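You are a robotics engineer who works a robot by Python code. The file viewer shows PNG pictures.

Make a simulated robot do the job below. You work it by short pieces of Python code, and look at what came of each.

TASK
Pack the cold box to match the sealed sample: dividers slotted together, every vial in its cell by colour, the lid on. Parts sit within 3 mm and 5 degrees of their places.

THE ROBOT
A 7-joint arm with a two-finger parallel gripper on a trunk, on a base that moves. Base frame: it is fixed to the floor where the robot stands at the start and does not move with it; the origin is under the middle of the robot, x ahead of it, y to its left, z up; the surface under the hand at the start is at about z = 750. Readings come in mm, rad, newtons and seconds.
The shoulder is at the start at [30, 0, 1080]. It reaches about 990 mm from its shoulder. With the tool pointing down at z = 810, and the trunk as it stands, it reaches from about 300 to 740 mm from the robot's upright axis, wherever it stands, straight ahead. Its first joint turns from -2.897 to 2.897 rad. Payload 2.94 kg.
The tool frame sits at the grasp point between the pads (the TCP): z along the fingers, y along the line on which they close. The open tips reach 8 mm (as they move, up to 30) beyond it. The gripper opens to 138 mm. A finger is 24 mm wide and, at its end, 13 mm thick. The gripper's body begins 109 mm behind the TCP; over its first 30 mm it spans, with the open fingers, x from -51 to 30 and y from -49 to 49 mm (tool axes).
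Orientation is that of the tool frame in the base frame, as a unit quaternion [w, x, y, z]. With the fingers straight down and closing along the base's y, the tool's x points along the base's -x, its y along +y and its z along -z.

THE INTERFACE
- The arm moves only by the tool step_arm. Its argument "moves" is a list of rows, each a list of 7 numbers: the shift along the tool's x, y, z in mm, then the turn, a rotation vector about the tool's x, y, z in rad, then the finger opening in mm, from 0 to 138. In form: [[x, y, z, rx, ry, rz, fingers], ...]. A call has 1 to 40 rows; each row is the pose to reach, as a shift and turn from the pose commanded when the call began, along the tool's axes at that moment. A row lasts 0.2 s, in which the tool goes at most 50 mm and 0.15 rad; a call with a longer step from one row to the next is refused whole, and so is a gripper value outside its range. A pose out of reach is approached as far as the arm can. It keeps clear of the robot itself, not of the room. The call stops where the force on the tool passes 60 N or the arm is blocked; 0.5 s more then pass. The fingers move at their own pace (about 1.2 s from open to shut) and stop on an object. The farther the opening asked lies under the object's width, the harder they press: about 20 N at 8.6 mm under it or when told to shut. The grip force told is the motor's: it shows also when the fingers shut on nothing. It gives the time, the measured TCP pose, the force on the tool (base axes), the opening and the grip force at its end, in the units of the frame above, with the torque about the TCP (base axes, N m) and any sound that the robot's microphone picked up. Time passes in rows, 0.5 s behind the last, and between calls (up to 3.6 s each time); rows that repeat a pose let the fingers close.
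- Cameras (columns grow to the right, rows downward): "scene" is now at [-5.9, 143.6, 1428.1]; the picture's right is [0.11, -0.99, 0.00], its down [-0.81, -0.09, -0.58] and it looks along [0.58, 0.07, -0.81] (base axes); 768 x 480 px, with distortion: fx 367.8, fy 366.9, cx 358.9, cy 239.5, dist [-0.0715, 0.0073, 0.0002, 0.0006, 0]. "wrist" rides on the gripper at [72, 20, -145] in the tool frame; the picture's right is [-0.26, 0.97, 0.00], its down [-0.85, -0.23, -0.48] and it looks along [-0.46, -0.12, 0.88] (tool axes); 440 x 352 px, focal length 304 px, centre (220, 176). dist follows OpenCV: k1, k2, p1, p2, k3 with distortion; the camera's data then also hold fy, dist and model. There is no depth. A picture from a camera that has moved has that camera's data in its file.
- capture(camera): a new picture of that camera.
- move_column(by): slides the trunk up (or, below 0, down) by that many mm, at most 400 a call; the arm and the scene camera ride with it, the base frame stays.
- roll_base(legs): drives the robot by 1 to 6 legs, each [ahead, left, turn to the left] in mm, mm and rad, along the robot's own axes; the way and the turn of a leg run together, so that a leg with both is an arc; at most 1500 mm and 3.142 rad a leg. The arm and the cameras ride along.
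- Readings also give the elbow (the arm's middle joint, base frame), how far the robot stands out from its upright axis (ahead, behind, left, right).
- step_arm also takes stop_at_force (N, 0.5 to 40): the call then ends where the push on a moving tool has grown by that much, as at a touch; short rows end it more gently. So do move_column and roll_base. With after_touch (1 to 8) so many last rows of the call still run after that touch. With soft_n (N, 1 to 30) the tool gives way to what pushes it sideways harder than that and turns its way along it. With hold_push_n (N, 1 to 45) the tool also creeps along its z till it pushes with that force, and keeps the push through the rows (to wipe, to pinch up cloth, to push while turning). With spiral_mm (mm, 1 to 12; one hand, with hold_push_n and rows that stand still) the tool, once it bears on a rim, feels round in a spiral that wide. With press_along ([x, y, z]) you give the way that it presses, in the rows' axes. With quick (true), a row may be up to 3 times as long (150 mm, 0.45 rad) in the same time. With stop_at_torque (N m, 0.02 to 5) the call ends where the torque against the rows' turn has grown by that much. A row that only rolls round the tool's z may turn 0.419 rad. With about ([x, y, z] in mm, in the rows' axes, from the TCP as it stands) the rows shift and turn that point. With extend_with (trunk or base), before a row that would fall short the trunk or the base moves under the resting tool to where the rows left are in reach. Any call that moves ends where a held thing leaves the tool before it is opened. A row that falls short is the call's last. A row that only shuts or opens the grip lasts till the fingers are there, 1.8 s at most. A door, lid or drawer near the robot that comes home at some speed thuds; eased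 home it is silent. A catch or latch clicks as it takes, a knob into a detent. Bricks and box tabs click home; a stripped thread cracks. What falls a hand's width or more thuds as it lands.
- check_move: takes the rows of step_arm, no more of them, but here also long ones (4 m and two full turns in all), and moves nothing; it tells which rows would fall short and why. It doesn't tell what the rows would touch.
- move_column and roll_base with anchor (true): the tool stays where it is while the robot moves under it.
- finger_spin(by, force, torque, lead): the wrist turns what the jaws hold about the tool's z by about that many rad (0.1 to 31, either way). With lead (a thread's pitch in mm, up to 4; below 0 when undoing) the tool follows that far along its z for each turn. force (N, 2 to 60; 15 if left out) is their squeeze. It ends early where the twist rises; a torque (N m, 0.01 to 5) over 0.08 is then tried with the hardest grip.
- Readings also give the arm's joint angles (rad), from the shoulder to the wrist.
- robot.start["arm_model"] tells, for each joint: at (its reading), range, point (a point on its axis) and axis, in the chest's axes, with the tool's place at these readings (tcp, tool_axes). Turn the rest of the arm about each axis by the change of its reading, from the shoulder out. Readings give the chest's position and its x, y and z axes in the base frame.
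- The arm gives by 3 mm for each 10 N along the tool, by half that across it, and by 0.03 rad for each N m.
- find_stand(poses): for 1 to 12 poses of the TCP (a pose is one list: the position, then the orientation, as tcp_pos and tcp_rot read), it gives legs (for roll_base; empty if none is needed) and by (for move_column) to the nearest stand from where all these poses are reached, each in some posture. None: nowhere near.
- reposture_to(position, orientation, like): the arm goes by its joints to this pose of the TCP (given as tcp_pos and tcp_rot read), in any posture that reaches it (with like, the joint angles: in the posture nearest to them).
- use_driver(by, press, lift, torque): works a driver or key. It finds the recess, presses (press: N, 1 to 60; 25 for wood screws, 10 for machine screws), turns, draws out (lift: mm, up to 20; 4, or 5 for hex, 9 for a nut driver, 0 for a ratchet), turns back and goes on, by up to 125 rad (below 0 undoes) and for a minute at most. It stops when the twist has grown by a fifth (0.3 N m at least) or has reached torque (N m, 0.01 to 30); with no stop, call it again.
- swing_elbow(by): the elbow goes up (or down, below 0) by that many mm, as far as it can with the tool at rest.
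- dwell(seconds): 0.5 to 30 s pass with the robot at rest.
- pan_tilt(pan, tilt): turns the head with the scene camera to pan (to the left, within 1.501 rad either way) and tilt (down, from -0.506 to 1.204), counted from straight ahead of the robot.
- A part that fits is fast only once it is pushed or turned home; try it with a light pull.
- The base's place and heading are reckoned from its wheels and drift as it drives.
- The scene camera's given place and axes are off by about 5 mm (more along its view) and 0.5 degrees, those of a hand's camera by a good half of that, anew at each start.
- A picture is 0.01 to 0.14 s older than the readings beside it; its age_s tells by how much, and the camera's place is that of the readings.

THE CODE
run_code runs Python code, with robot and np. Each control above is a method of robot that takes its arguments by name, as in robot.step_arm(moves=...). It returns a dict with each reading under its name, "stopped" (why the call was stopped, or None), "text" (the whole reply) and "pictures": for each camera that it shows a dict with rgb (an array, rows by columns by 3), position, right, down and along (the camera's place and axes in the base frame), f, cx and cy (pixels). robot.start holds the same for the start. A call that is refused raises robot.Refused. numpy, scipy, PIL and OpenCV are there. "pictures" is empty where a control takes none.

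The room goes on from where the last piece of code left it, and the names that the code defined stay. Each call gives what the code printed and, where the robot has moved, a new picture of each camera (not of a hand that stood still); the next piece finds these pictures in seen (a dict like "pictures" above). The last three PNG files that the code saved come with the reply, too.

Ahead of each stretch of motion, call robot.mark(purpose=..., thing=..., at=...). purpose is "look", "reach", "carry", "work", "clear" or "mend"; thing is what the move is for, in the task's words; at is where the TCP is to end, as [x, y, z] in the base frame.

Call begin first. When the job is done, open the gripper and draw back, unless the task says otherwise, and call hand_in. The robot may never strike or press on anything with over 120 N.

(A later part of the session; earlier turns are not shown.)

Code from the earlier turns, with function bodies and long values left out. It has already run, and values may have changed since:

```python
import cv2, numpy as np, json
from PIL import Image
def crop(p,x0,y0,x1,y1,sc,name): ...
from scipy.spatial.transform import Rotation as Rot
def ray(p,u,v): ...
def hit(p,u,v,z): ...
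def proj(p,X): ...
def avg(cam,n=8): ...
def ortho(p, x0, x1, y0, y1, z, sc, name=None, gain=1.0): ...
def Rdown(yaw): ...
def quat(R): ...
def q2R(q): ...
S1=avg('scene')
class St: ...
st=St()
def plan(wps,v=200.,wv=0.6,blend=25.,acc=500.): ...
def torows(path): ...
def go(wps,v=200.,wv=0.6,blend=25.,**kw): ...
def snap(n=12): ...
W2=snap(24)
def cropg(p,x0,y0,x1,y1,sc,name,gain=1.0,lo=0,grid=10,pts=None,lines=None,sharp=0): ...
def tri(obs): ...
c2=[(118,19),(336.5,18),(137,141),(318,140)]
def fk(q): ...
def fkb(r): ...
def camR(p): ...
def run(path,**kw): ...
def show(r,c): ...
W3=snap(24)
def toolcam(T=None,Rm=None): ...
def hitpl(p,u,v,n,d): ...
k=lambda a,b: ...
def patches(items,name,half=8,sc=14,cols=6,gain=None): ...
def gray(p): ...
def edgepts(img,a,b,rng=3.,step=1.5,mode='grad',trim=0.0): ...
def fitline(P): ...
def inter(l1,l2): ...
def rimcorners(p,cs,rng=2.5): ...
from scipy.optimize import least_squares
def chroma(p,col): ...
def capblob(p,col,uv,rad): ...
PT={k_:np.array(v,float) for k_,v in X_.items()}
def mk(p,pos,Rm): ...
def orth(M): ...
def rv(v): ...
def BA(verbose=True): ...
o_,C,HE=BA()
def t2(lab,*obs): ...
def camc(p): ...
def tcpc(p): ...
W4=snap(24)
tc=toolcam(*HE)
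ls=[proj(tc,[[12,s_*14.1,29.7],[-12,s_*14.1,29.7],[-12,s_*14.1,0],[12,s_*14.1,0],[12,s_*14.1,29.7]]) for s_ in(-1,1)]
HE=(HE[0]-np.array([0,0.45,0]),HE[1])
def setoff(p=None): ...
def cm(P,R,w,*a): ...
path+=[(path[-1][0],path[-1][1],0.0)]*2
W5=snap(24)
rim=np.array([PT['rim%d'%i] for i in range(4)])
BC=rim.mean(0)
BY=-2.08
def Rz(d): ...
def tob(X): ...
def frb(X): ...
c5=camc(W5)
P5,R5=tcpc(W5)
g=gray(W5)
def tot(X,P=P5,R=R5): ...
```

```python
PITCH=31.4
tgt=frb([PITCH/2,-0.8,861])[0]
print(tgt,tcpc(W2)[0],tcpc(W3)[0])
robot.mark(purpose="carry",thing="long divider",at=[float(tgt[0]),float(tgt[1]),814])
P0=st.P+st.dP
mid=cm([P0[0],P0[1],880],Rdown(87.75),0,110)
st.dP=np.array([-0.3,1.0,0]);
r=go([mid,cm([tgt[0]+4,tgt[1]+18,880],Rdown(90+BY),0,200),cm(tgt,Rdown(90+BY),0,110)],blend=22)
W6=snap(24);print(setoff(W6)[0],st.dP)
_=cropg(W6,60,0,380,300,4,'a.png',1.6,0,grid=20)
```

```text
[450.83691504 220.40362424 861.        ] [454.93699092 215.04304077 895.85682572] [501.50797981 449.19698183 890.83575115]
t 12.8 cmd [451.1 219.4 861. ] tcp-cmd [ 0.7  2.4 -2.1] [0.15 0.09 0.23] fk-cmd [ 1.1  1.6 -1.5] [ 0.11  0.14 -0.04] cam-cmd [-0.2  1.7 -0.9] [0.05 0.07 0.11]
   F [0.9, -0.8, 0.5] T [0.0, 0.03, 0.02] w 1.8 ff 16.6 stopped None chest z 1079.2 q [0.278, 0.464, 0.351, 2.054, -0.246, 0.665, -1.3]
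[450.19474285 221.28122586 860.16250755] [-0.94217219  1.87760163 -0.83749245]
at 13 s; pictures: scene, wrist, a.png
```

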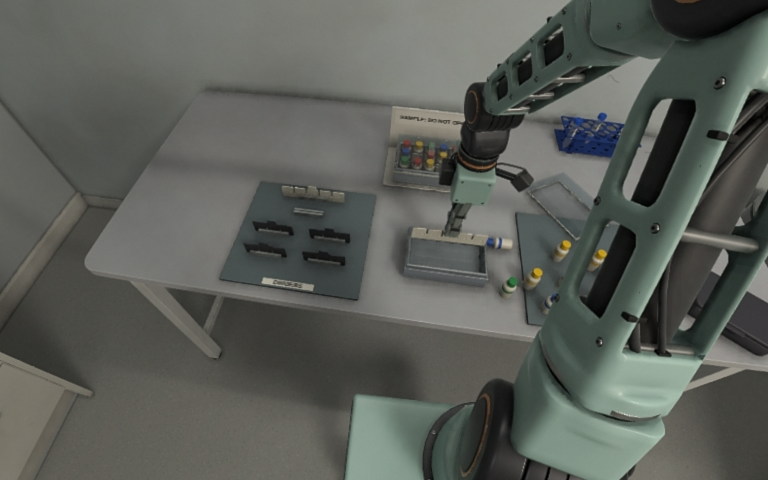

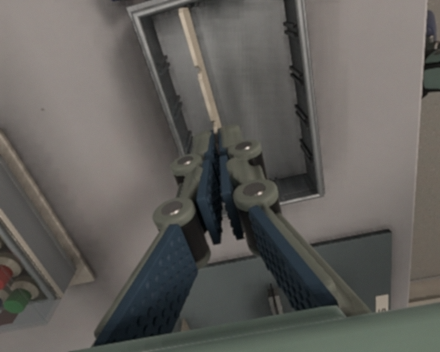

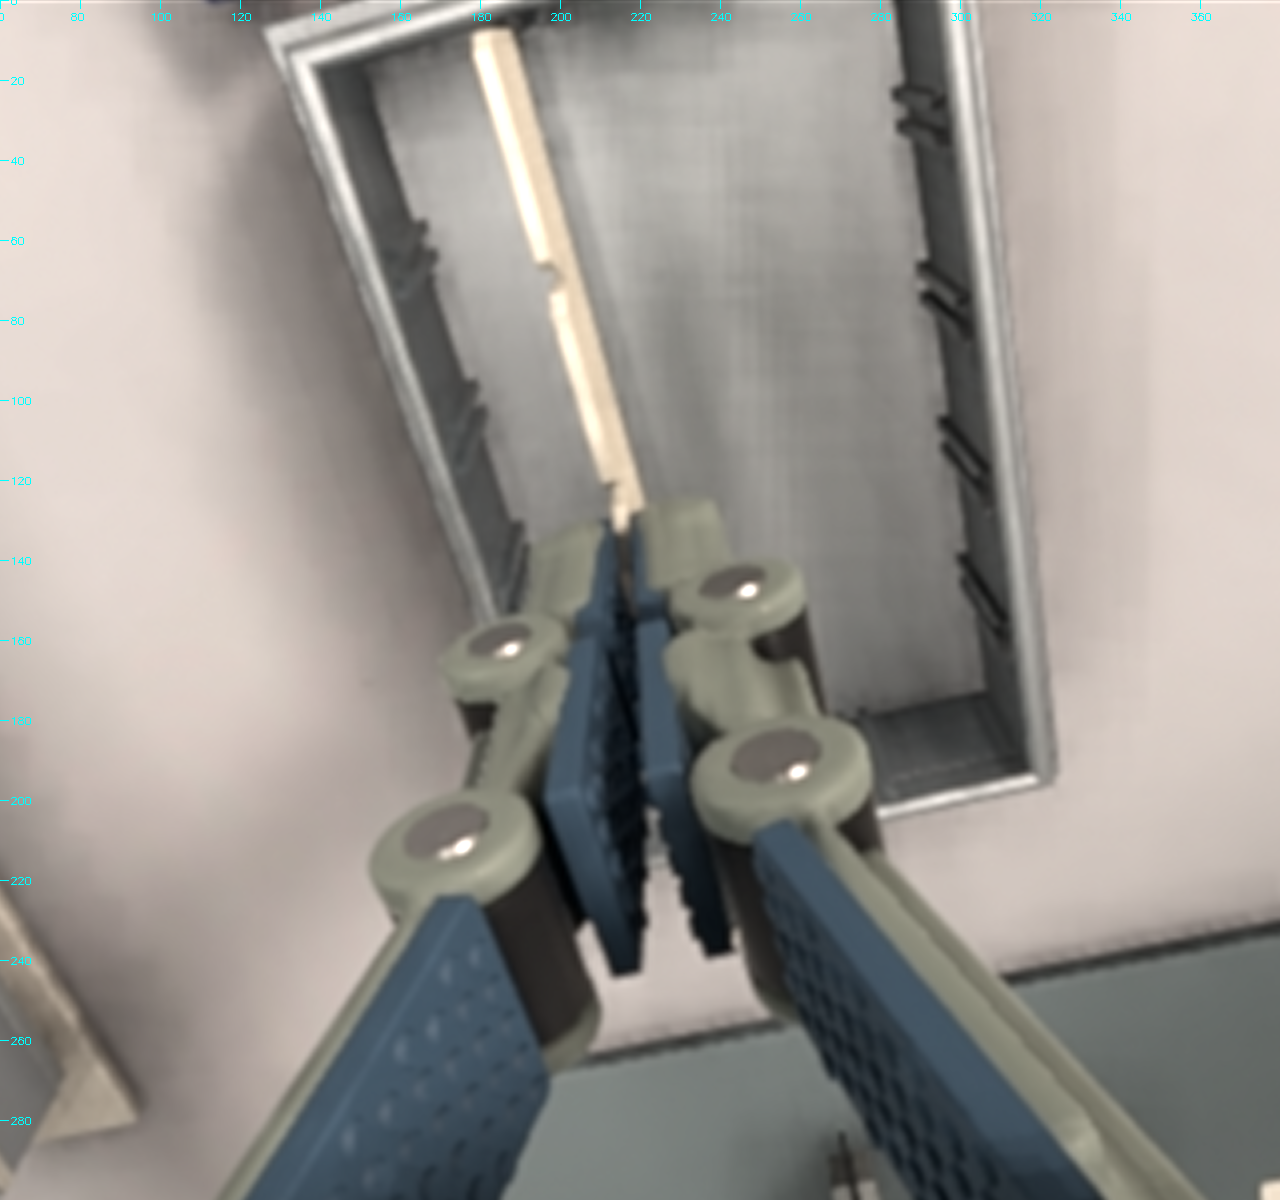

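```python
RA,RB=48.45,79.52
def fingermask(p,dil=4):
    im=cv2.GaussianBlur(p['rgbf'],(0,0),0.8);s_=im.sum(2)+10
    m=((im[...,2]-im[...,0])/s_>0.05)|(((im[...,1]-im[...,2])/s_>0.025)&((im[...,1]-im[...,0])/s_>0.002))
    m=cv2.morphologyEx(m.astype(np.uint8),cv2.MORPH_OPEN,np.ones((3,3),np.uint8))
    return cv2.dilate(m,np.ones((2*dil+1,2*dil+1),np.uint8))>0
def fitbox(p,x0=None,excl=None,name=None,freez=True,verbose=True):
    c=camc(p);g=gray(p);fm=fingermask(p)
    if excl is not None:
        m=np.zeros(g.shape,np.uint8)
        for poly in excl: cv2.fillPoly(m,[np.round(np.array(poly)).astype(np.int32)],1)
        fm|=m>0
    cor=np.array([[-RA,-RB],[-RA,RB],[RA,RB],[RA,-RB]])
    x=np.array([BC[0],BC[1],BY,BC[2]]) if x0 is None else np.array(x0,float)
    def corners(x): return proj(c,np.c_[cor,np.zeros(4)]@Rz(x[2]).T+[x[0],x[1],x[3]])
    for rng in(3.5,2.2,1.8):
        cs=corners(x);E=[]
        for i in range(4):
            e=edgepts(g,cs[i],cs[(i+1)%4],rng,mode='ridge',trim=4)
            e=e[(e[:,0]>2)&(e[:,0]<437)&(e[:,1]>1.5)&(e[:,1]<349)]
            e=e[~fm[np.round(e[:,1]).astype(int),np.round(e[:,0]).astype(int)]];E.append(e)
        def res(x):
            cs=corners(x);o=[]
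            for i in range(4):
                t=cs[(i+1)%4]-cs[i];n=np.array([-t[1],t[0]])/np.linalg.norm(t);o.append((E[i]-cs[i])@n)
            return np.r_[np.concatenate(o),(x[3]-BC[2])*(0.3 if freez else 30)]
        s_=least_squares(res,x,loss='cauchy',f_scale=0.3);x=s_.x
    if verbose:
        i=0;out=[]
        for e in E: out.append((len(e),round(float(np.median(s_.fun[i:i+len(e)])),2) if len(e) else None));i+=len(e)
        print('box',np.round(x,2),out)
    if name:
        cs=corners(x);lo=np.maximum(cs.min(0)-15,0).astype(int);hi=np.minimum(cs.max(0)+15,[440,352]).astype(int)
        cropg(p,lo[0],lo[1],hi[0],hi[1],min(1300/(hi[0]-lo[0]),1100/(hi[1]-lo[1])),name,1.4,0,grid=20,pts=np.vstack(E))
    return x
FEX=[[(165,125),(245,118),(285,185),(400,352),(80,352),(150,200)]]
bx=fitbox(W6,excl=FEX,name='a.png');bx2=fitbox(W6,excl=FEX,freez=False)
print('W2',fitbox(W2))
c6=camc(W6);P6,R6=tcpc(W6);g=gray(W6);tc=toolcam(*HE)
def inbox(X,b): return (np.atleast_2d(X)-[b[0],b[1],0])@Rz(b[2])
for lab,a,b,z in (('top left a',(178.5,13),(193,62),24.5),('top left b',(197.5,80),(209,117),24.5),('bot right a',(189,11),(209.5,80),58.2),('bot right b',(209.5,80),(220,122),58.2)):
    E=edgepts(g,a,b,2.0);T_=np.array([hitpl(tc,*e,[0,0,1],z) for e in E]);print(lab,np.round(T_.mean(0),2),np.round(inbox(P6+R6@T_.mean(0),bx),2))
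E=edgepts(g,(183,7),(188,7),2.0,step=1);T_=np.array([hitpl(tc,*e,[0,0,1],58.2) for e in E]);print('end',E,np.round(T_,2),np.round(inbox(P6+T_@R6.T,bx),2))
print(np.round(Rot.from_matrix(R6@Rdown(90+bx[2]).T).as_rotvec(degrees=True),2))
_=cropg(W6,150,0,220,40,16,'b.png',1.3,0,sharp=0.6)
S6=avg('scene',8);_=cropg(S6,398,205,500,290,12,'c.png',1.6,20,sharp=0.6)
```

```text
box [434.48 220.77  -2.15 794.46] [(127, -0.0), (15, 1.1), (74, -0.1), (28, -0.0)]
box [434.46 220.75  -2.14 794.35] [(127, -0.0), (15, 1.0), (74, -0.1), (28, 0.0)]
box [434.94 221.5   -2.14 793.9 ] [(144, 0.0), (68, 0.0), (118, -0.1), (72, 0.0)]
W2 [434.93653192 221.50151702  -2.14118916 793.89923646]
top left a [62.89 -1.72 24.5 ] [[ 17.83 -61.71 835.5 ]]
top left b [31.6  -1.62 24.5 ] [[ 17.51 -30.42 835.58]]
bot right a [55.15  0.55 58.2 ] [[ 15.47 -53.91 801.83]]
bot right b [20.11  0.7  58.2 ] [[ 15.07 -18.87 801.91]]
end [[183.    7.1]
 [184.    7. ]
 [185.    7. ]
 [186.    7. ]
 [187.    7.1]] [[77.11 -2.09 58.2 ]
 [77.01 -1.52 58.2 ]
 [76.86 -0.96 58.2 ]
 [76.72 -0.4  58.2 ]
 [76.52  0.14 58.2 ]] [[ 18.27 -75.85 801.77]
 [ 17.7  -75.75 801.77]
 [ 17.14 -75.61 801.77]
 [ 16.58 -75.46 801.77]
 [ 16.03 -75.27 801.77]]
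[0.15 0.05 0.41]
at 13 s; pictures: a.png, b.png, c.png
```

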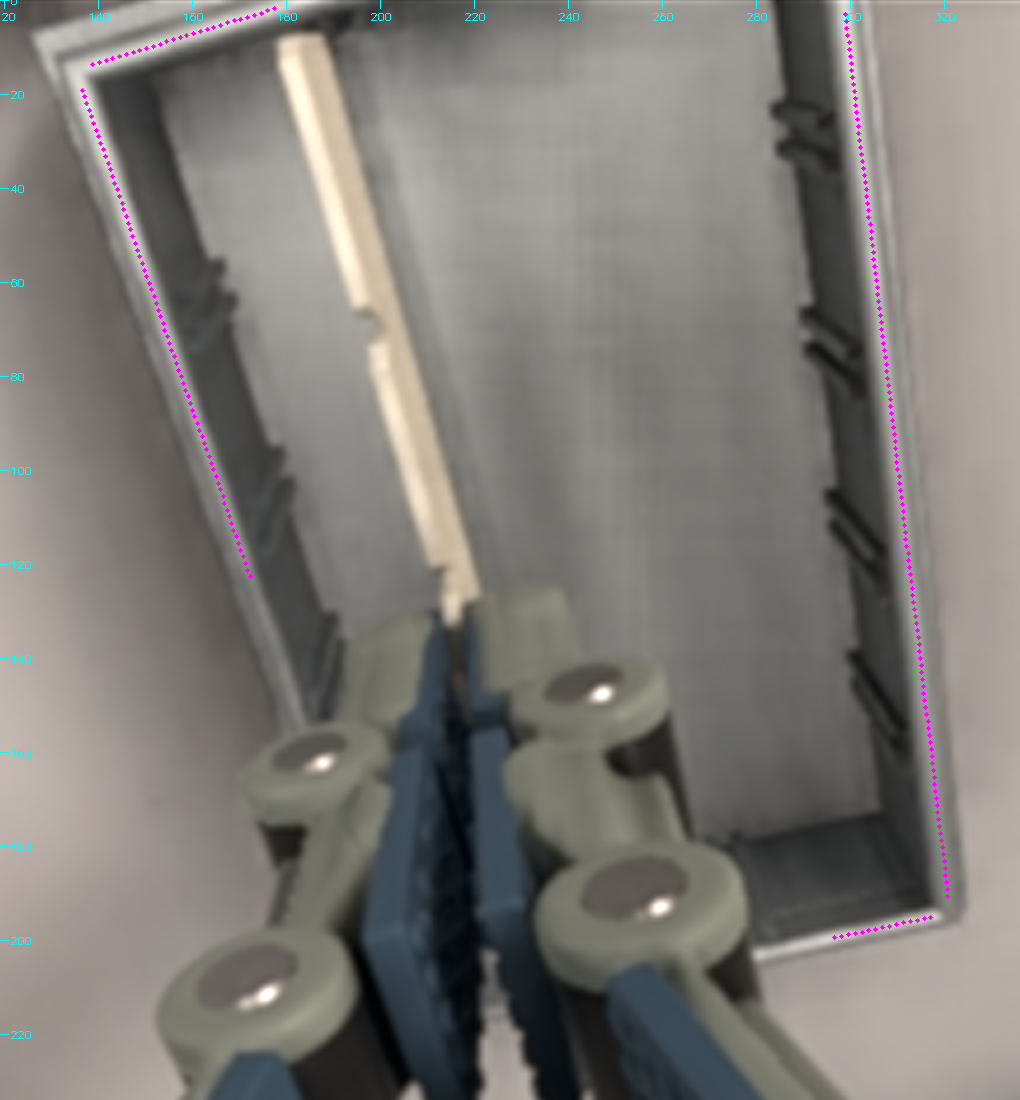

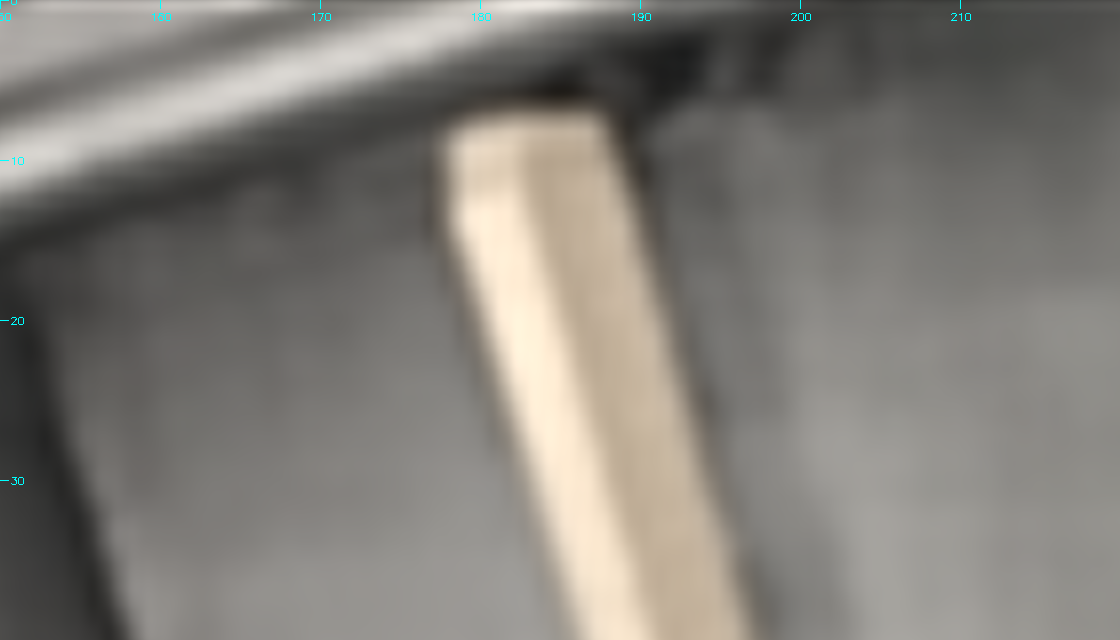

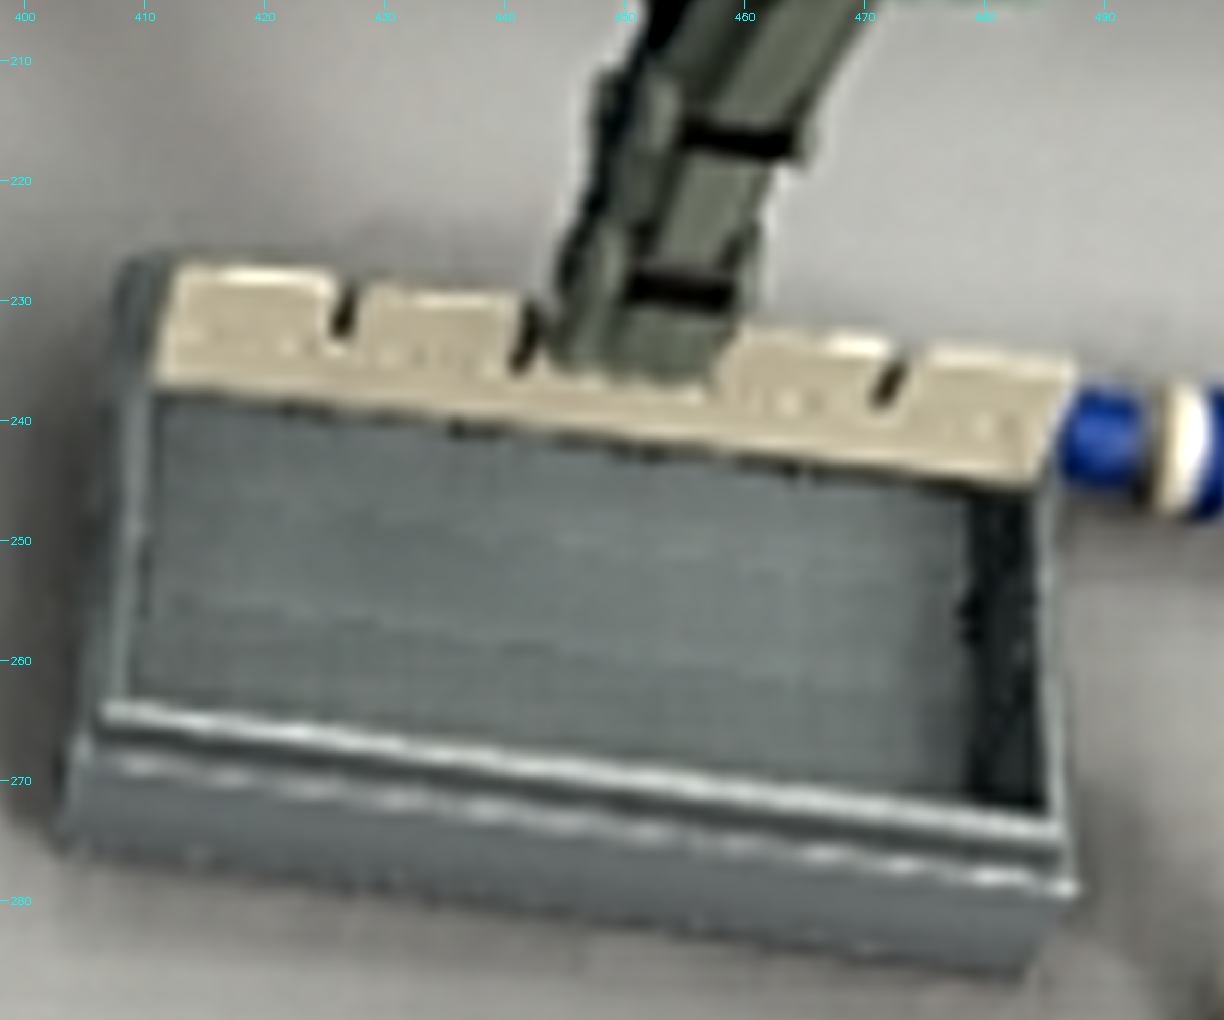

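```python
cs_=mk(S6,C['S1']['position']+(S6['position']-S1['position'])*[0,0,1],camR(C['S1']))
print(S6['position'],S1['position'])
im=S6['rgbf'];yb=(im[...,0]-im[...,2]).astype(np.float32);g=gray(S6)
n_=Rz(BY)[:,0];d_=n_@frb([15,0,0])[0]
for lab,a,b in(('left end',(412.6,228.5),(411,236)),('right end',(487.2,236.5),(484.6,244.5))):
    for img in(g,yb):
        E=edgepts(img,a,b,1.5,step=1);X=tob([hitpl(cs_,*e,n_,d_) for e in E]);print(lab,np.round(X.mean(0),1),np.round(X[:,1],1))
for lab,a,b in(('bottom',(413,237.5),(482,245.3)),('top L',(414,226.8),(440,229.3)),('top R',(461,232.2),(486,234.6))):
    E=edgepts(g,a,b,1.5,step=1);X=tob([hitpl(cs_,*e,n_,d_) for e in E]);print(lab,np.round(np.median(X,0),1),np.round(np.degrees(np.polyfit(X[:,1],X[:,2],1)[0]),2))
for lab,a,b in(('rim L',(409.3,240),(407.8,261)),('rim R',(485,248),(486,271))):
    E=edgepts(g,a,b,1.3,step=1,mode='ridge');X=tob([hit(cs_,*e,794.3) for e in E]);print(lab,np.round(np.median(X,0),1))
print('slots',np.round(tob([hitpl(cs_,*e,n_,d_) for e in[(426.5,231.5),(441.6,233.8),(472.2,237)]]),1))
```

```text
[  -6.8  353.7 1428.1] [  -6.8  353.1 1428.1]
left end [ 15.   78.6 819.8] [78.4 78.4 78.4 78.7 78.9 78.7 78.8 78.6]
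left end [ 15.   79.  819.9] [79.  79.  79.1 79.1 79.1 78.9 79.  79. ]
right end [ 15.  -74.7 822.6] [-74.1 -74.4 -74.7 -74.8 -74.7 -75.  -74.9 -74.8 -74.7]
right end [ 15.  -75.2 822.4] [-74.1 -74.4 -74.5 -74.8 -75.1 -75.5 -75.8 -76.1 -76.4]
bottom [ 15.    1.6 803.9] -0.88
top L [ 15.   49.8 838.3] -0.84
top R [ 15.  -42.7 840.6] -2.09
rim L [-15.   79.2 794.3]
rim R [-21.3 -80.7 794.3]
slots [[ 15.   48.8 827.5]
 [ 15.   17.6 826.1]
 [ 15.  -44.4 828.2]]
at 13 s; pictures: none, as the robot has not moved
```

```python
def wdiv(p,half=76.9,ztop=23.5,zbot=58.2,guess=None):
    """held long divider: centre offset and yaw in the tool frame from its near half"""
    g=gray(p);tc=toolcam(*HE);pts=[]
    x0=-0.4 if guess is None else guess
    for xs,y,z,sg in (((72+x0,53+x0),-1.65,ztop,'L'),((41+x0,22+x0),-1.65,ztop,'L'),((74+x0,22+x0),0.65,zbot,'R')):
        a,b=proj(tc,[[xs[0],y,z],[xs[1],y,z]]);E=edgepts(g,a,b,2.5);T_=np.array([hitpl(tc,*e,[0,0,1],z) for e in E]);T_[:,1]+=1.15 if sg=='L' else -1.15;pts.append(T_)
    top=np.vstack(pts[:2]);bot=pts[2];allp=np.vstack(pts)
    sl=np.mean([np.polyfit(top[:,0],top[:,1],1)[0],np.polyfit(bot[:,0],bot[:,1],1)[0]])
    yt=np.median(top[:,1]-sl*top[:,0]);yb=np.median(bot[:,1]-sl*bot[:,0])
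    a,b=proj(tc,[[half+x0,yb+sl*77-0.9,zbot],[half+x0,yb+sl*77+0.6,zbot]]);E=edgepts(g,a,b,3.0,step=0.7);xe=np.mean([hitpl(tc,*e,[0,0,1],zbot)[0] for e in E])
    print('in hand: x centre %.2f  y top %.2f bot %.2f  yaw %.2f'%(xe-half,yt,yb,np.degrees(sl)))
    return np.array([xe-half,yb,zbot]),np.degrees(sl)
def place_pose(p,bx,ctr,sl,want,yaw0,zb):
    """tool pose that puts the held part's bottom centre ctr at box coordinates want, bottom at height zb"""
    P,R=tcpc(p);cur=inbox(P+R@ctr,bx)[0];ax=R@np.array([1,np.tan(np.radians(sl)),0]);yaw=np.degrees(np.arctan2(-ax[1],-ax[0]))-bx[2]-yaw0
    print('now in box frame',np.round(cur,2),'yaw err %.2f'%yaw,'tilt',np.round(np.degrees(R[:2,2]),2))
    Rt=Rdown(yaw0+bx[2]+sl);X=Rz(bx[2])@np.array([want[0],want[1],0])+[bx[0],bx[1],zb]
    return X-Rt@ctr,Rt
ctr,sl=wdiv(W6)
Pt,Rt=place_pose(W6,bx,ctr,sl,(15.65,0),90,796.2)
print(Pt-P6,np.round(Rot.from_matrix(Rt@R6.T).as_rotvec(degrees=True),2))
r=go([cm(Pt,Rt,0)],v=25)
W7=snap(16);setoff(W7);bx=fitbox(W7,excl=FEX);ctr,sl=wdiv(W7);Pt,Rt=place_pose(W7,bx,ctr,sl,(15.65,0),90,757)
_=cropg(W7,120,0,330,140,6,'a.png',1.4,0,grid=20)
```

```text
in hand: x centre -0.05  y top -0.27 bot -0.45  yaw -0.16
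now in box frame [ 16.08   1.3  801.96] yaw err 0.57 tilt [-0.05  0.14]
[-0.53056256 -1.13148413 -5.76250755] [-0.15 -0.05 -0.57]
t 13.6 cmd [450.6 218.3 855.2] tcp-cmd [1.2 2.4 0.5] [0.22 0.23 0.15] fk-cmd [0.7 2.6 0.3] [0.21 0.08 0.22] cam-cmd [-0.5  1.6 -1.3] [0.06 0.07 0.21]
   F [0.4, 0.1, -0.3] T [0.0, 0.0, 0.0] w 1.8 ff 16.7 stopped None chest z 1079.2 q [0.274, 0.469, 0.346, 2.061, -0.251, 0.651, -1.29]
box [434.76 220.59  -2.16 792.84] [(130, -0.01), (15, 1.5), (72, -0.09), (35, -0.0)]
in hand: x centre -0.14  y top -0.27 bot -0.50  yaw -0.15
now in box frame [1.4970e+01 2.7000e-01 7.9581e+02] yaw err 0.10 tilt [0.   0.01]
at 14 s; pictures: scene, wrist, a.png
```

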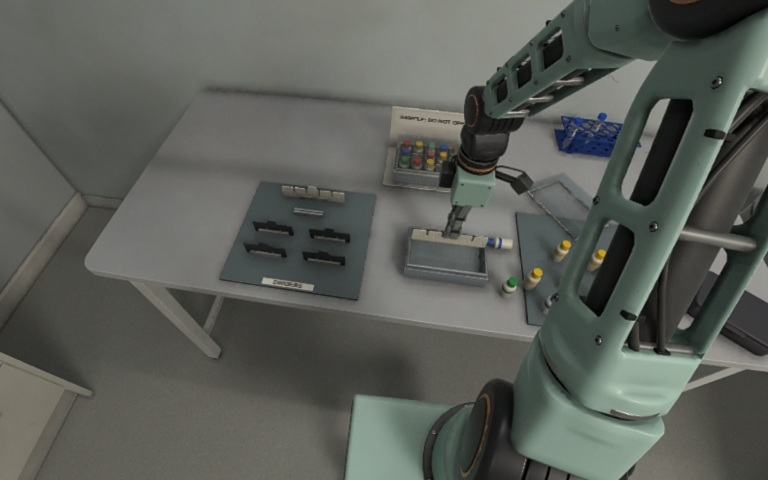

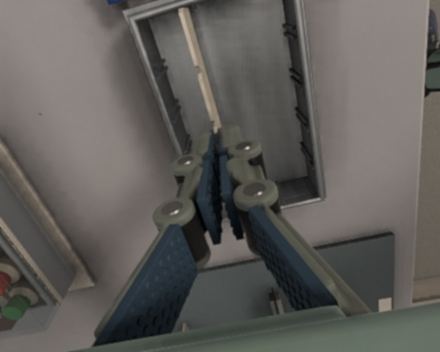

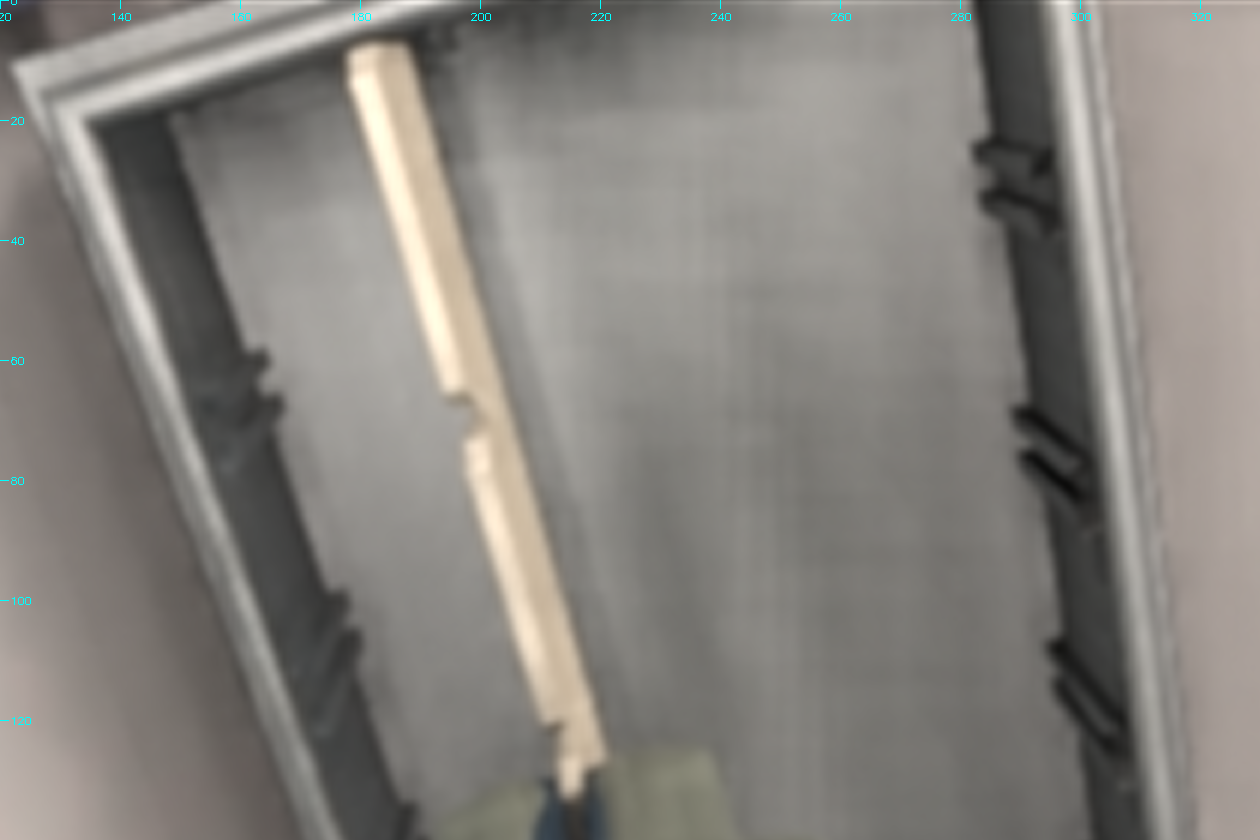

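```python
robot.mark(purpose="work",thing="long divider",at=[float(Pt[0]),float(Pt[1]),float(Pt[2])])
def descend(Pt,Rt,z0,z1,w,step=5.,fine=6.,force=5.,**kw):
    """rows straight down from z0 to z1 (measured frame) at Pt's x,y; short rows at the end"""
    zs=list(np.arange(z0-3,z1+fine,-step))+list(np.arange(z1+fine-0.01,z1-0.02,-2.))
    return run([cm([Pt[0],Pt[1],z],Rt,w) for z in zs],stop_at_force=force,**kw)
zc=(st.P+st.dP)[2]
r=descend(Pt,Rt,zc,810,0,fine=8)
W8=snap(16);print(tcpc(W8)[0]);bx=fitbox(W8,excl=FEX);ctr,sl=wdiv(W8);place_pose(W8,bx,ctr,sl,(15.65,0),90,757)
_=cropg(W8,90,0,350,240,4.5,'a.png',1.4,0,grid=20)
```

```text
time_s: 14.9
tcp_pos: [451.5, 220.9, 848.3]
tcp_rot: [0.002, -0.693, 0.721, 0.002]
ft_force: [0.1, 0.5, -0.6]
wrist_torque: [-0.03, 0.01, -0.03]
width: 1.8
finger_force: 17.1
joint angles: [0.269, 0.487, 0.339, 2.063, -0.258, 0.63, -1.283]
elbow: [223.9, 169.9, 1383.2]
joints allow a turn about the tool's z of: [5.411, -2.443]
trunk travel left (down, up): [-300.0, 154.0]
robot x, y, heading: [-0.8, 212.3, 0.001]
stands out: [500.0, 283.0, 283.0, 283.0]
chest position: [0.3, 210.2, 1079.1]
chest axes: [[1.0, 0.0043, -0.0001], [-0.0043, 1.0, -0.0001], [0.0001, 0.0001, 1.0]]
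head pan, tilt: [0.115, 0.951]
stopped in row 4: the force on the tool changed by as much as was asked; the commanded pose now lies on the row's line, as far along as the tool got
t 14.9 cmd [451.9 221.2 847.3] tcp-cmd [-0.4 -0.3  1. ] [0.38 0.06 0.25] fk-cmd [0. 0. 0.] [0.36 0.01 0.19] cam-cmd [-1.7 -0.7  0.5] [0.26 0.09 0.26]
   F [0.1, 0.5, -0.6] T [-0.03, 0.01, -0.03] w 1.8 ff 17.1 stopped stopped in row 4: the force on the tool changed by as much as was asked; the commanded pose now lies on the row's line, as far along as the tool got chest z 1079.1 q [0.269, 0.487, 0.339, 2.063, -0.258, 0.63, -1.283]
    stopped in row 4 the force on the tool changed by as much as was asked; the commanded pose now lies on the row's line, as far along as the tool got
[449.22808104 221.22364061 848.03838037]
box [433.84 220.98  -2.02 794.05] [(132, -0.0), (15, 0.6), (74, 0.0), (31, 0.01)]
in hand: x centre -1.44  y top -0.25 bot -0.67  yaw 0.25
now in box frame [ 16.02   2.41 789.84] yaw err -0.49 tilt [-0.02  0.2 ]
at 15 s; pictures: scene, wrist, a.png
```

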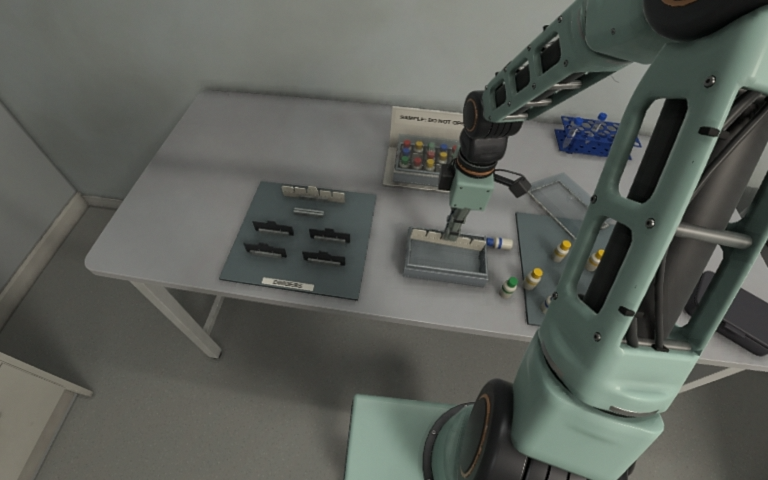

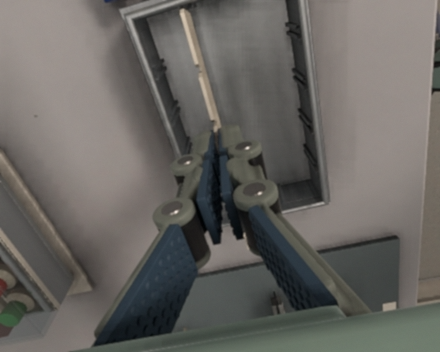

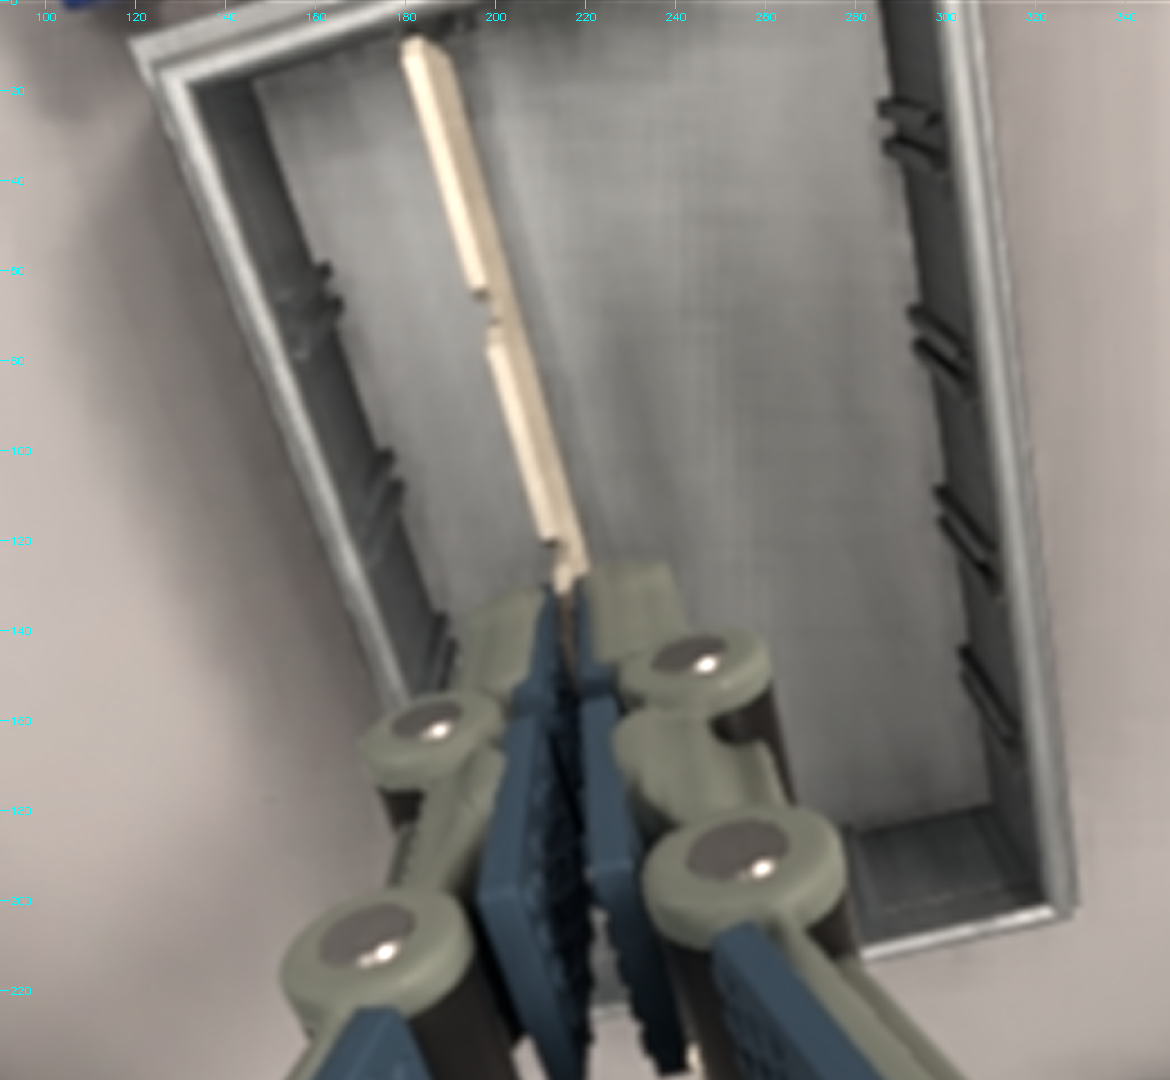

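```python
S8=avg('scene',8)
a=cropg(S8,398,215,500,260,12,None,1.6,20,sharp=0.6);b=cropg(S6,398,215,500,260,12,None,1.6,20,sharp=0.6)
Image.fromarray(np.vstack([b,a])).save('a.png')
a=cropg(W8,165,0,245,140,8,None,1.3,20,sharp=0.6);b=cropg(W7,165,0,245,140,8,None,1.3,20,sharp=0.6)
Image.fromarray(np.hstack([b,a])).save('b.png')
g=gray(S8)
for lab,a,b in(('bottom',(413,239.5),(480,250)),):
    E=edgepts(g,a,b,3,step=1);X=tob([hitpl(cs_,*e,n_,d_) for e in E]);print(lab,np.round(np.median(X,0),1),np.round(np.degrees(np.polyfit(X[:,1],X[:,2],1)[0]),2));print(np.round(X[::6,1:],1).tolist())
```

```text
bottom [ 15.    1.6 791.2] 4.67
[[72.7, 796.8], [60.0, 796.2], [47.2, 794.8], [34.5, 793.8], [21.7, 792.7], [9.0, 791.7], [-3.8, 790.7], [-16.5, 790.1], [-29.3, 789.0], [-42.1, 787.7], [-54.9, 787.0], [-67.8, 785.3]]
at 15 s; pictures: a.png, b.png
```

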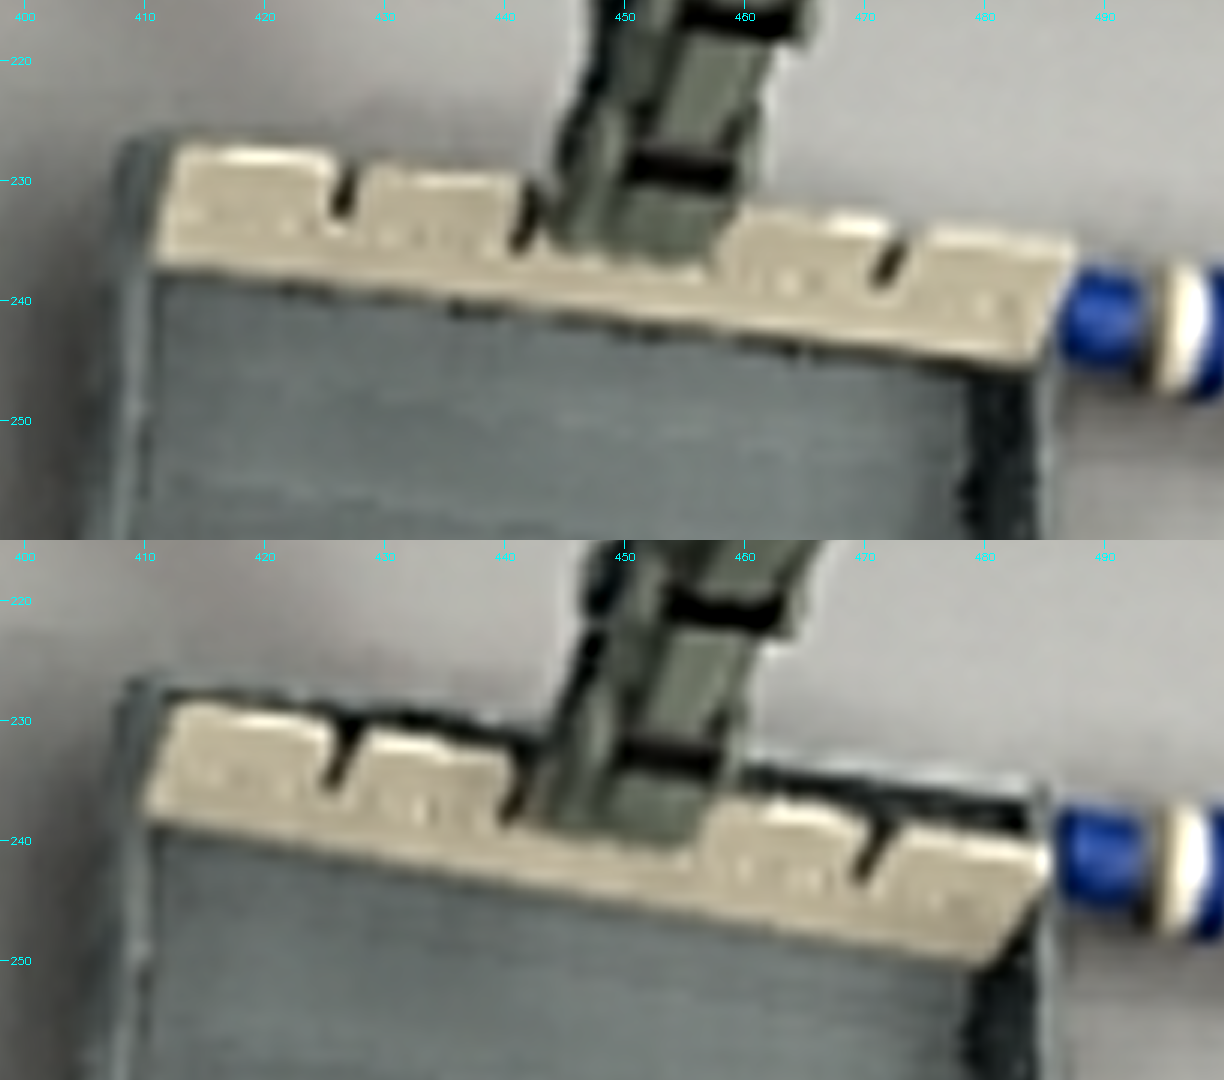

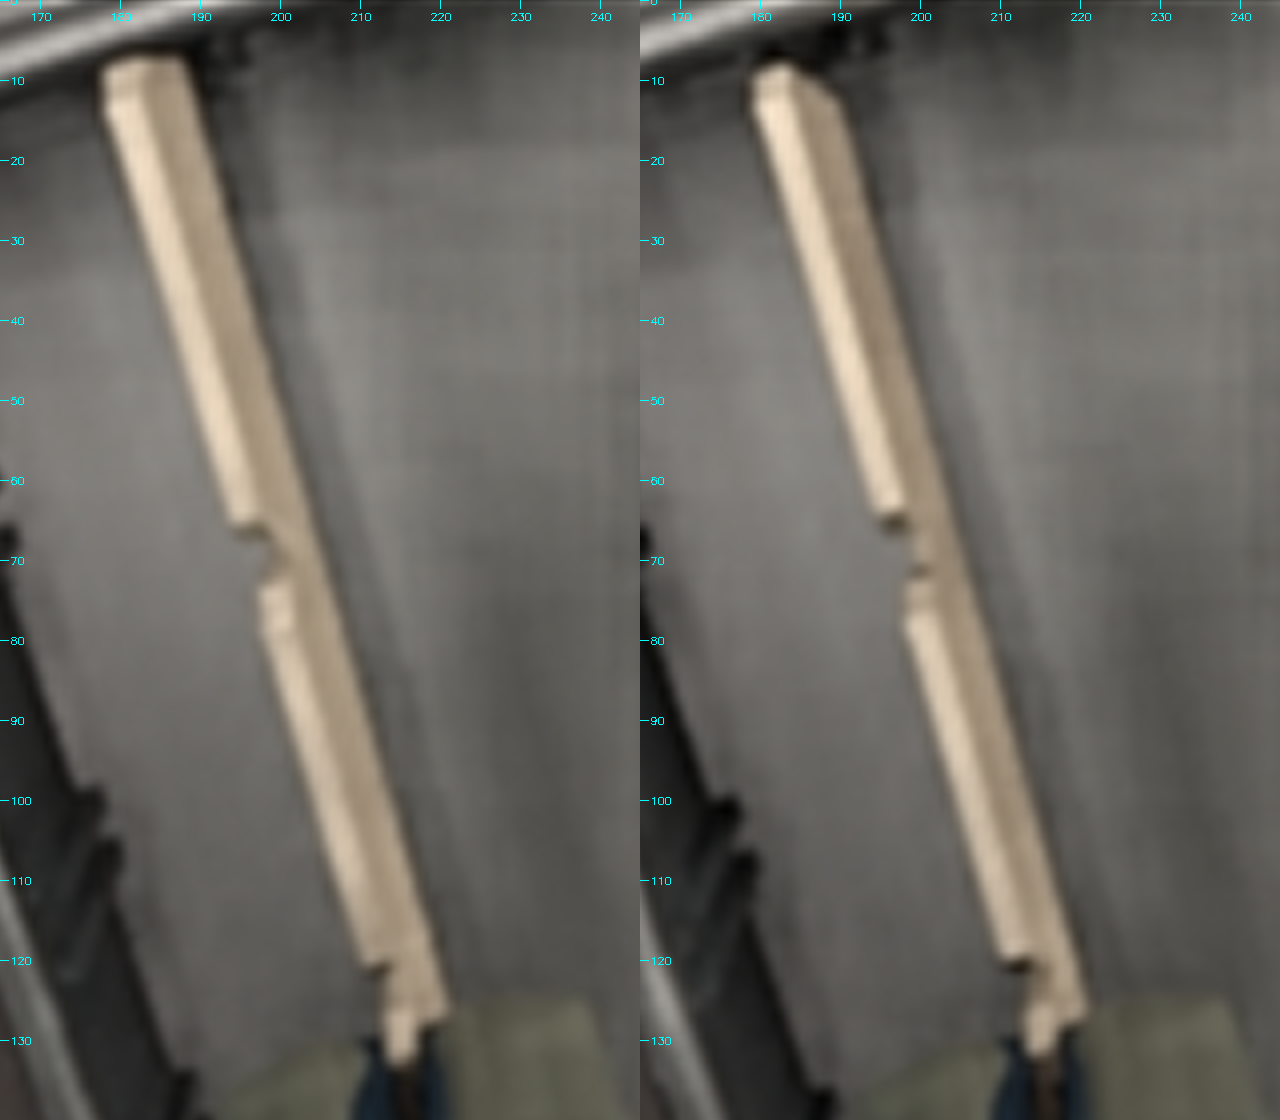

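```python
tc=toolcam(*HE)
F7=[((195.3,65.8),23.5),((211.8,120.3),23.5),((180.5,7.5),26.5),((188.0,7.0),58.2)];F8=[(196.2,63.9),(211.7,119.7),(181.7,8.3),(189.8,11.6)]
X7=np.array([hitpl(tc,*uv,[0,0,1],z) for uv,z in F7]);print(np.round(X7,2))
g7=gray(W7);g8=gray(W8)
segs=[((178.5,13),(193,62),23.5),((197.5,80),(209,117),23.5),((190,15),(219.5,120),58.2)]
L3=[];E8=[]
for a,b,z in segs:
    T_=np.array([hitpl(tc,*e,[0,0,1],z) for e in edgepts(g7,a,b,2.0)]);pf=np.polyfit(T_[:,0],T_[:,1],1);xs=np.array([T_[0,0],T_[-1,0]]);L3.append(np.c_[xs,np.polyval(pf,xs),[z,z]])
    E8.append(edgepts(g8,np.array(a)+[.7,0],np.array(b)+[.4,0],2.5))
piv=np.array([0,0,27.])
def mv(x,X): return (X-piv)@rv([0,-np.radians(x[0]),0]).T+piv+[x[1],0,x[2]]
def res(x):
    o=[((proj(tc,mv(x,X7))-F8)/0.4).ravel()]
    for l,e in zip(L3,E8):
        q=proj(tc,mv(x,l));t=q[1]-q[0];n=np.array([-t[1],t[0]])/np.linalg.norm(t);o.append((e-q[0])@n/0.5)
    return np.r_[np.concatenate(o),x[1]/1.,x[2]/1.]
s_=least_squares(res,[4,0,0]);xh=s_.x;print(xh,np.round(s_.fun[:8],1),np.sqrt(np.diag(np.linalg.inv(s_.jac.T@s_.jac))))
P8,R8=tcpc(W8);bx8=fitbox(W8,excl=FEX)
cr=np.array([[76.75,-0.5,58.2],[-78.0,-0.5,58.2]])
print(np.round(mv(xh,cr),2),np.round(inbox(P8+mv(xh,cr)@R8.T,bx8),2))
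# rim edges on the near side
for p,b_ in((W7,fitbox(W7,excl=FEX)),(W8,bx8)):
    c=camc(p);g=gray(p)
    for lab,ya,xs in(('near',-79.5,(44,22)),('far',79.5,(-44,-25))):
        a,b=proj(c,np.array([[xs[0],ya,0],[xs[1],ya,0]])@Rz(b_[2]).T+[b_[0],b_[1],b_[3]])
        for md in('+','-'):
            E=edgepts(g,a,b,3.2,mode=md);print(lab,md,np.round(np.median(inbox([hit(c,*e,b_[3]) for e in E],b_)[:,1]),2),end=' | ')
    for lab,xa,ys in(('xfar',48.45,(-70,-20)),('xnear',-48.45,(-50,30))):
        a,b=proj(c,np.array([[xa,ys[0],0],[xa,ys[1],0]])@Rz(b_[2]).T+[b_[0],b_[1],b_[3]])
        for md in('+','-'):
            E=edgepts(g,a,b,3.2,mode=md);print(lab,md,np.round(np.median(inbox([hit(c,*e,b_[3]) for e in E],b_)[:,0]),2),end=' | ')
    print()
```

```text
[[48.99 -0.92 23.5 ]
 [18.48 -0.58 23.5 ]
 [76.26 -0.22 26.5 ]
 [76.42  0.72 58.2 ]]
[ 4.2094906   0.01151282 -0.52212994] [-1.5  1.7  0.1 -0.6  0.  -1.   0.6  0.2] [0.344223   0.12344746 0.37380503]
box [433.84 220.98  -2.02 794.05] [(132, -0.0), (15, 0.6), (74, 0.0), (31, 0.01)]
[[ 74.26  -0.5   63.23]
 [-80.07  -0.5   51.87]] [[ 15.52 -73.27 784.56]
 [ 16.18  81.02 796.44]]
box [434.76 220.59  -2.16 792.84] [(130, -0.01), (15, 1.5), (72, -0.09), (35, -0.0)]
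near + -80.41 | near - -78.53 | far + 79.3 | far - 77.03 | xfar + 47.41 | xfar - 49.33 | xnear + -49.28 | xnear - -47.22 | 
near + -80.38 | near - -78.57 | far + 79.89 | far - 77.56 | xfar + 47.3 | xfar - 49.51 | xnear + -49.28 | xnear - -47.3 |
at 15 s; pictures: none, as the robot has not moved
```

```python
robot.mark(purpose="mend",thing="long divider",at=[450.5,219,853])
TH=4.25
nb=mv([TH,0,-0.4],np.array([[76.7,-0.5,58.2]]))[0]
def pose_nb(b,xb,yb,z,tilt,sl=-0.15):
    Rt=Rdown(90+b[2]+sl)@rv([0,np.radians(TH-tilt),0]);X=Rz(b[2])@np.array([xb,yb,0])+[b[0],b[1],z];return X-Rt@nb,Rt
setoff(W8)
Pa,Ra=pose_nb(bx8,15.6,-75.0,789.0,2.9);Pb,Rb=pose_nb(bx8,15.6,-77.9,791.3,1.8)
print(Pa-P8,Pb-P8)
r=go([cm(Pa,Ra,0),cm(Pb,Rb,0)],v=14,wv=0.06,blend=2)
W9=snap(16);P9,R9=setoff(W9);bx=fitbox(W9,excl=FEX)
print(np.round(inbox(P9+mv([TH,0,-0.4],cr)@R9.T,bx),2),np.degrees(R9[:2,2]))
S9=avg('scene',8)
a=cropg(S9,398,215,500,260,12,'a.png',1.6,20,sharp=0.6)
a=cropg(W9,150,0,230,45,14,'b.png',1.3,0,sharp=0.6)
```

```text
[-0.07487056 -0.1284045   2.59475872] [-0.13275016 -1.85818588  3.43111464]
t 16.0 cmd [451.8 219.3 850.7] tcp-cmd [-0.7  0.1  1.4] [ 0.11  0.04 -0.  ] fk-cmd [-0.5 -0.7  1.4] [ 0.12  0.13 -0.  ] cam-cmd [-1.  -0.9  1.9] [0.08 0.11 0.12]
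   F [-0.1, 0.6, 1.2] T [-0.01, 0.02, -0.03] w 1.8 ff 17.0 stopped None chest z 1079.2 q [0.215, 0.475, 0.307, 2.058, -0.304, 0.656, -1.22]
box [434.71 220.76  -2.08 794.09] [(136, -0.0), (13, 1.0), (67, -0.1), (51, -0.01)]
[[ 15.47 -78.63 792.71]
 [ 16.09  76.05 797.1 ]] [-0.11999262 -2.62052608]
at 16 s; pictures: scene, wrist, a.png, b.png
```

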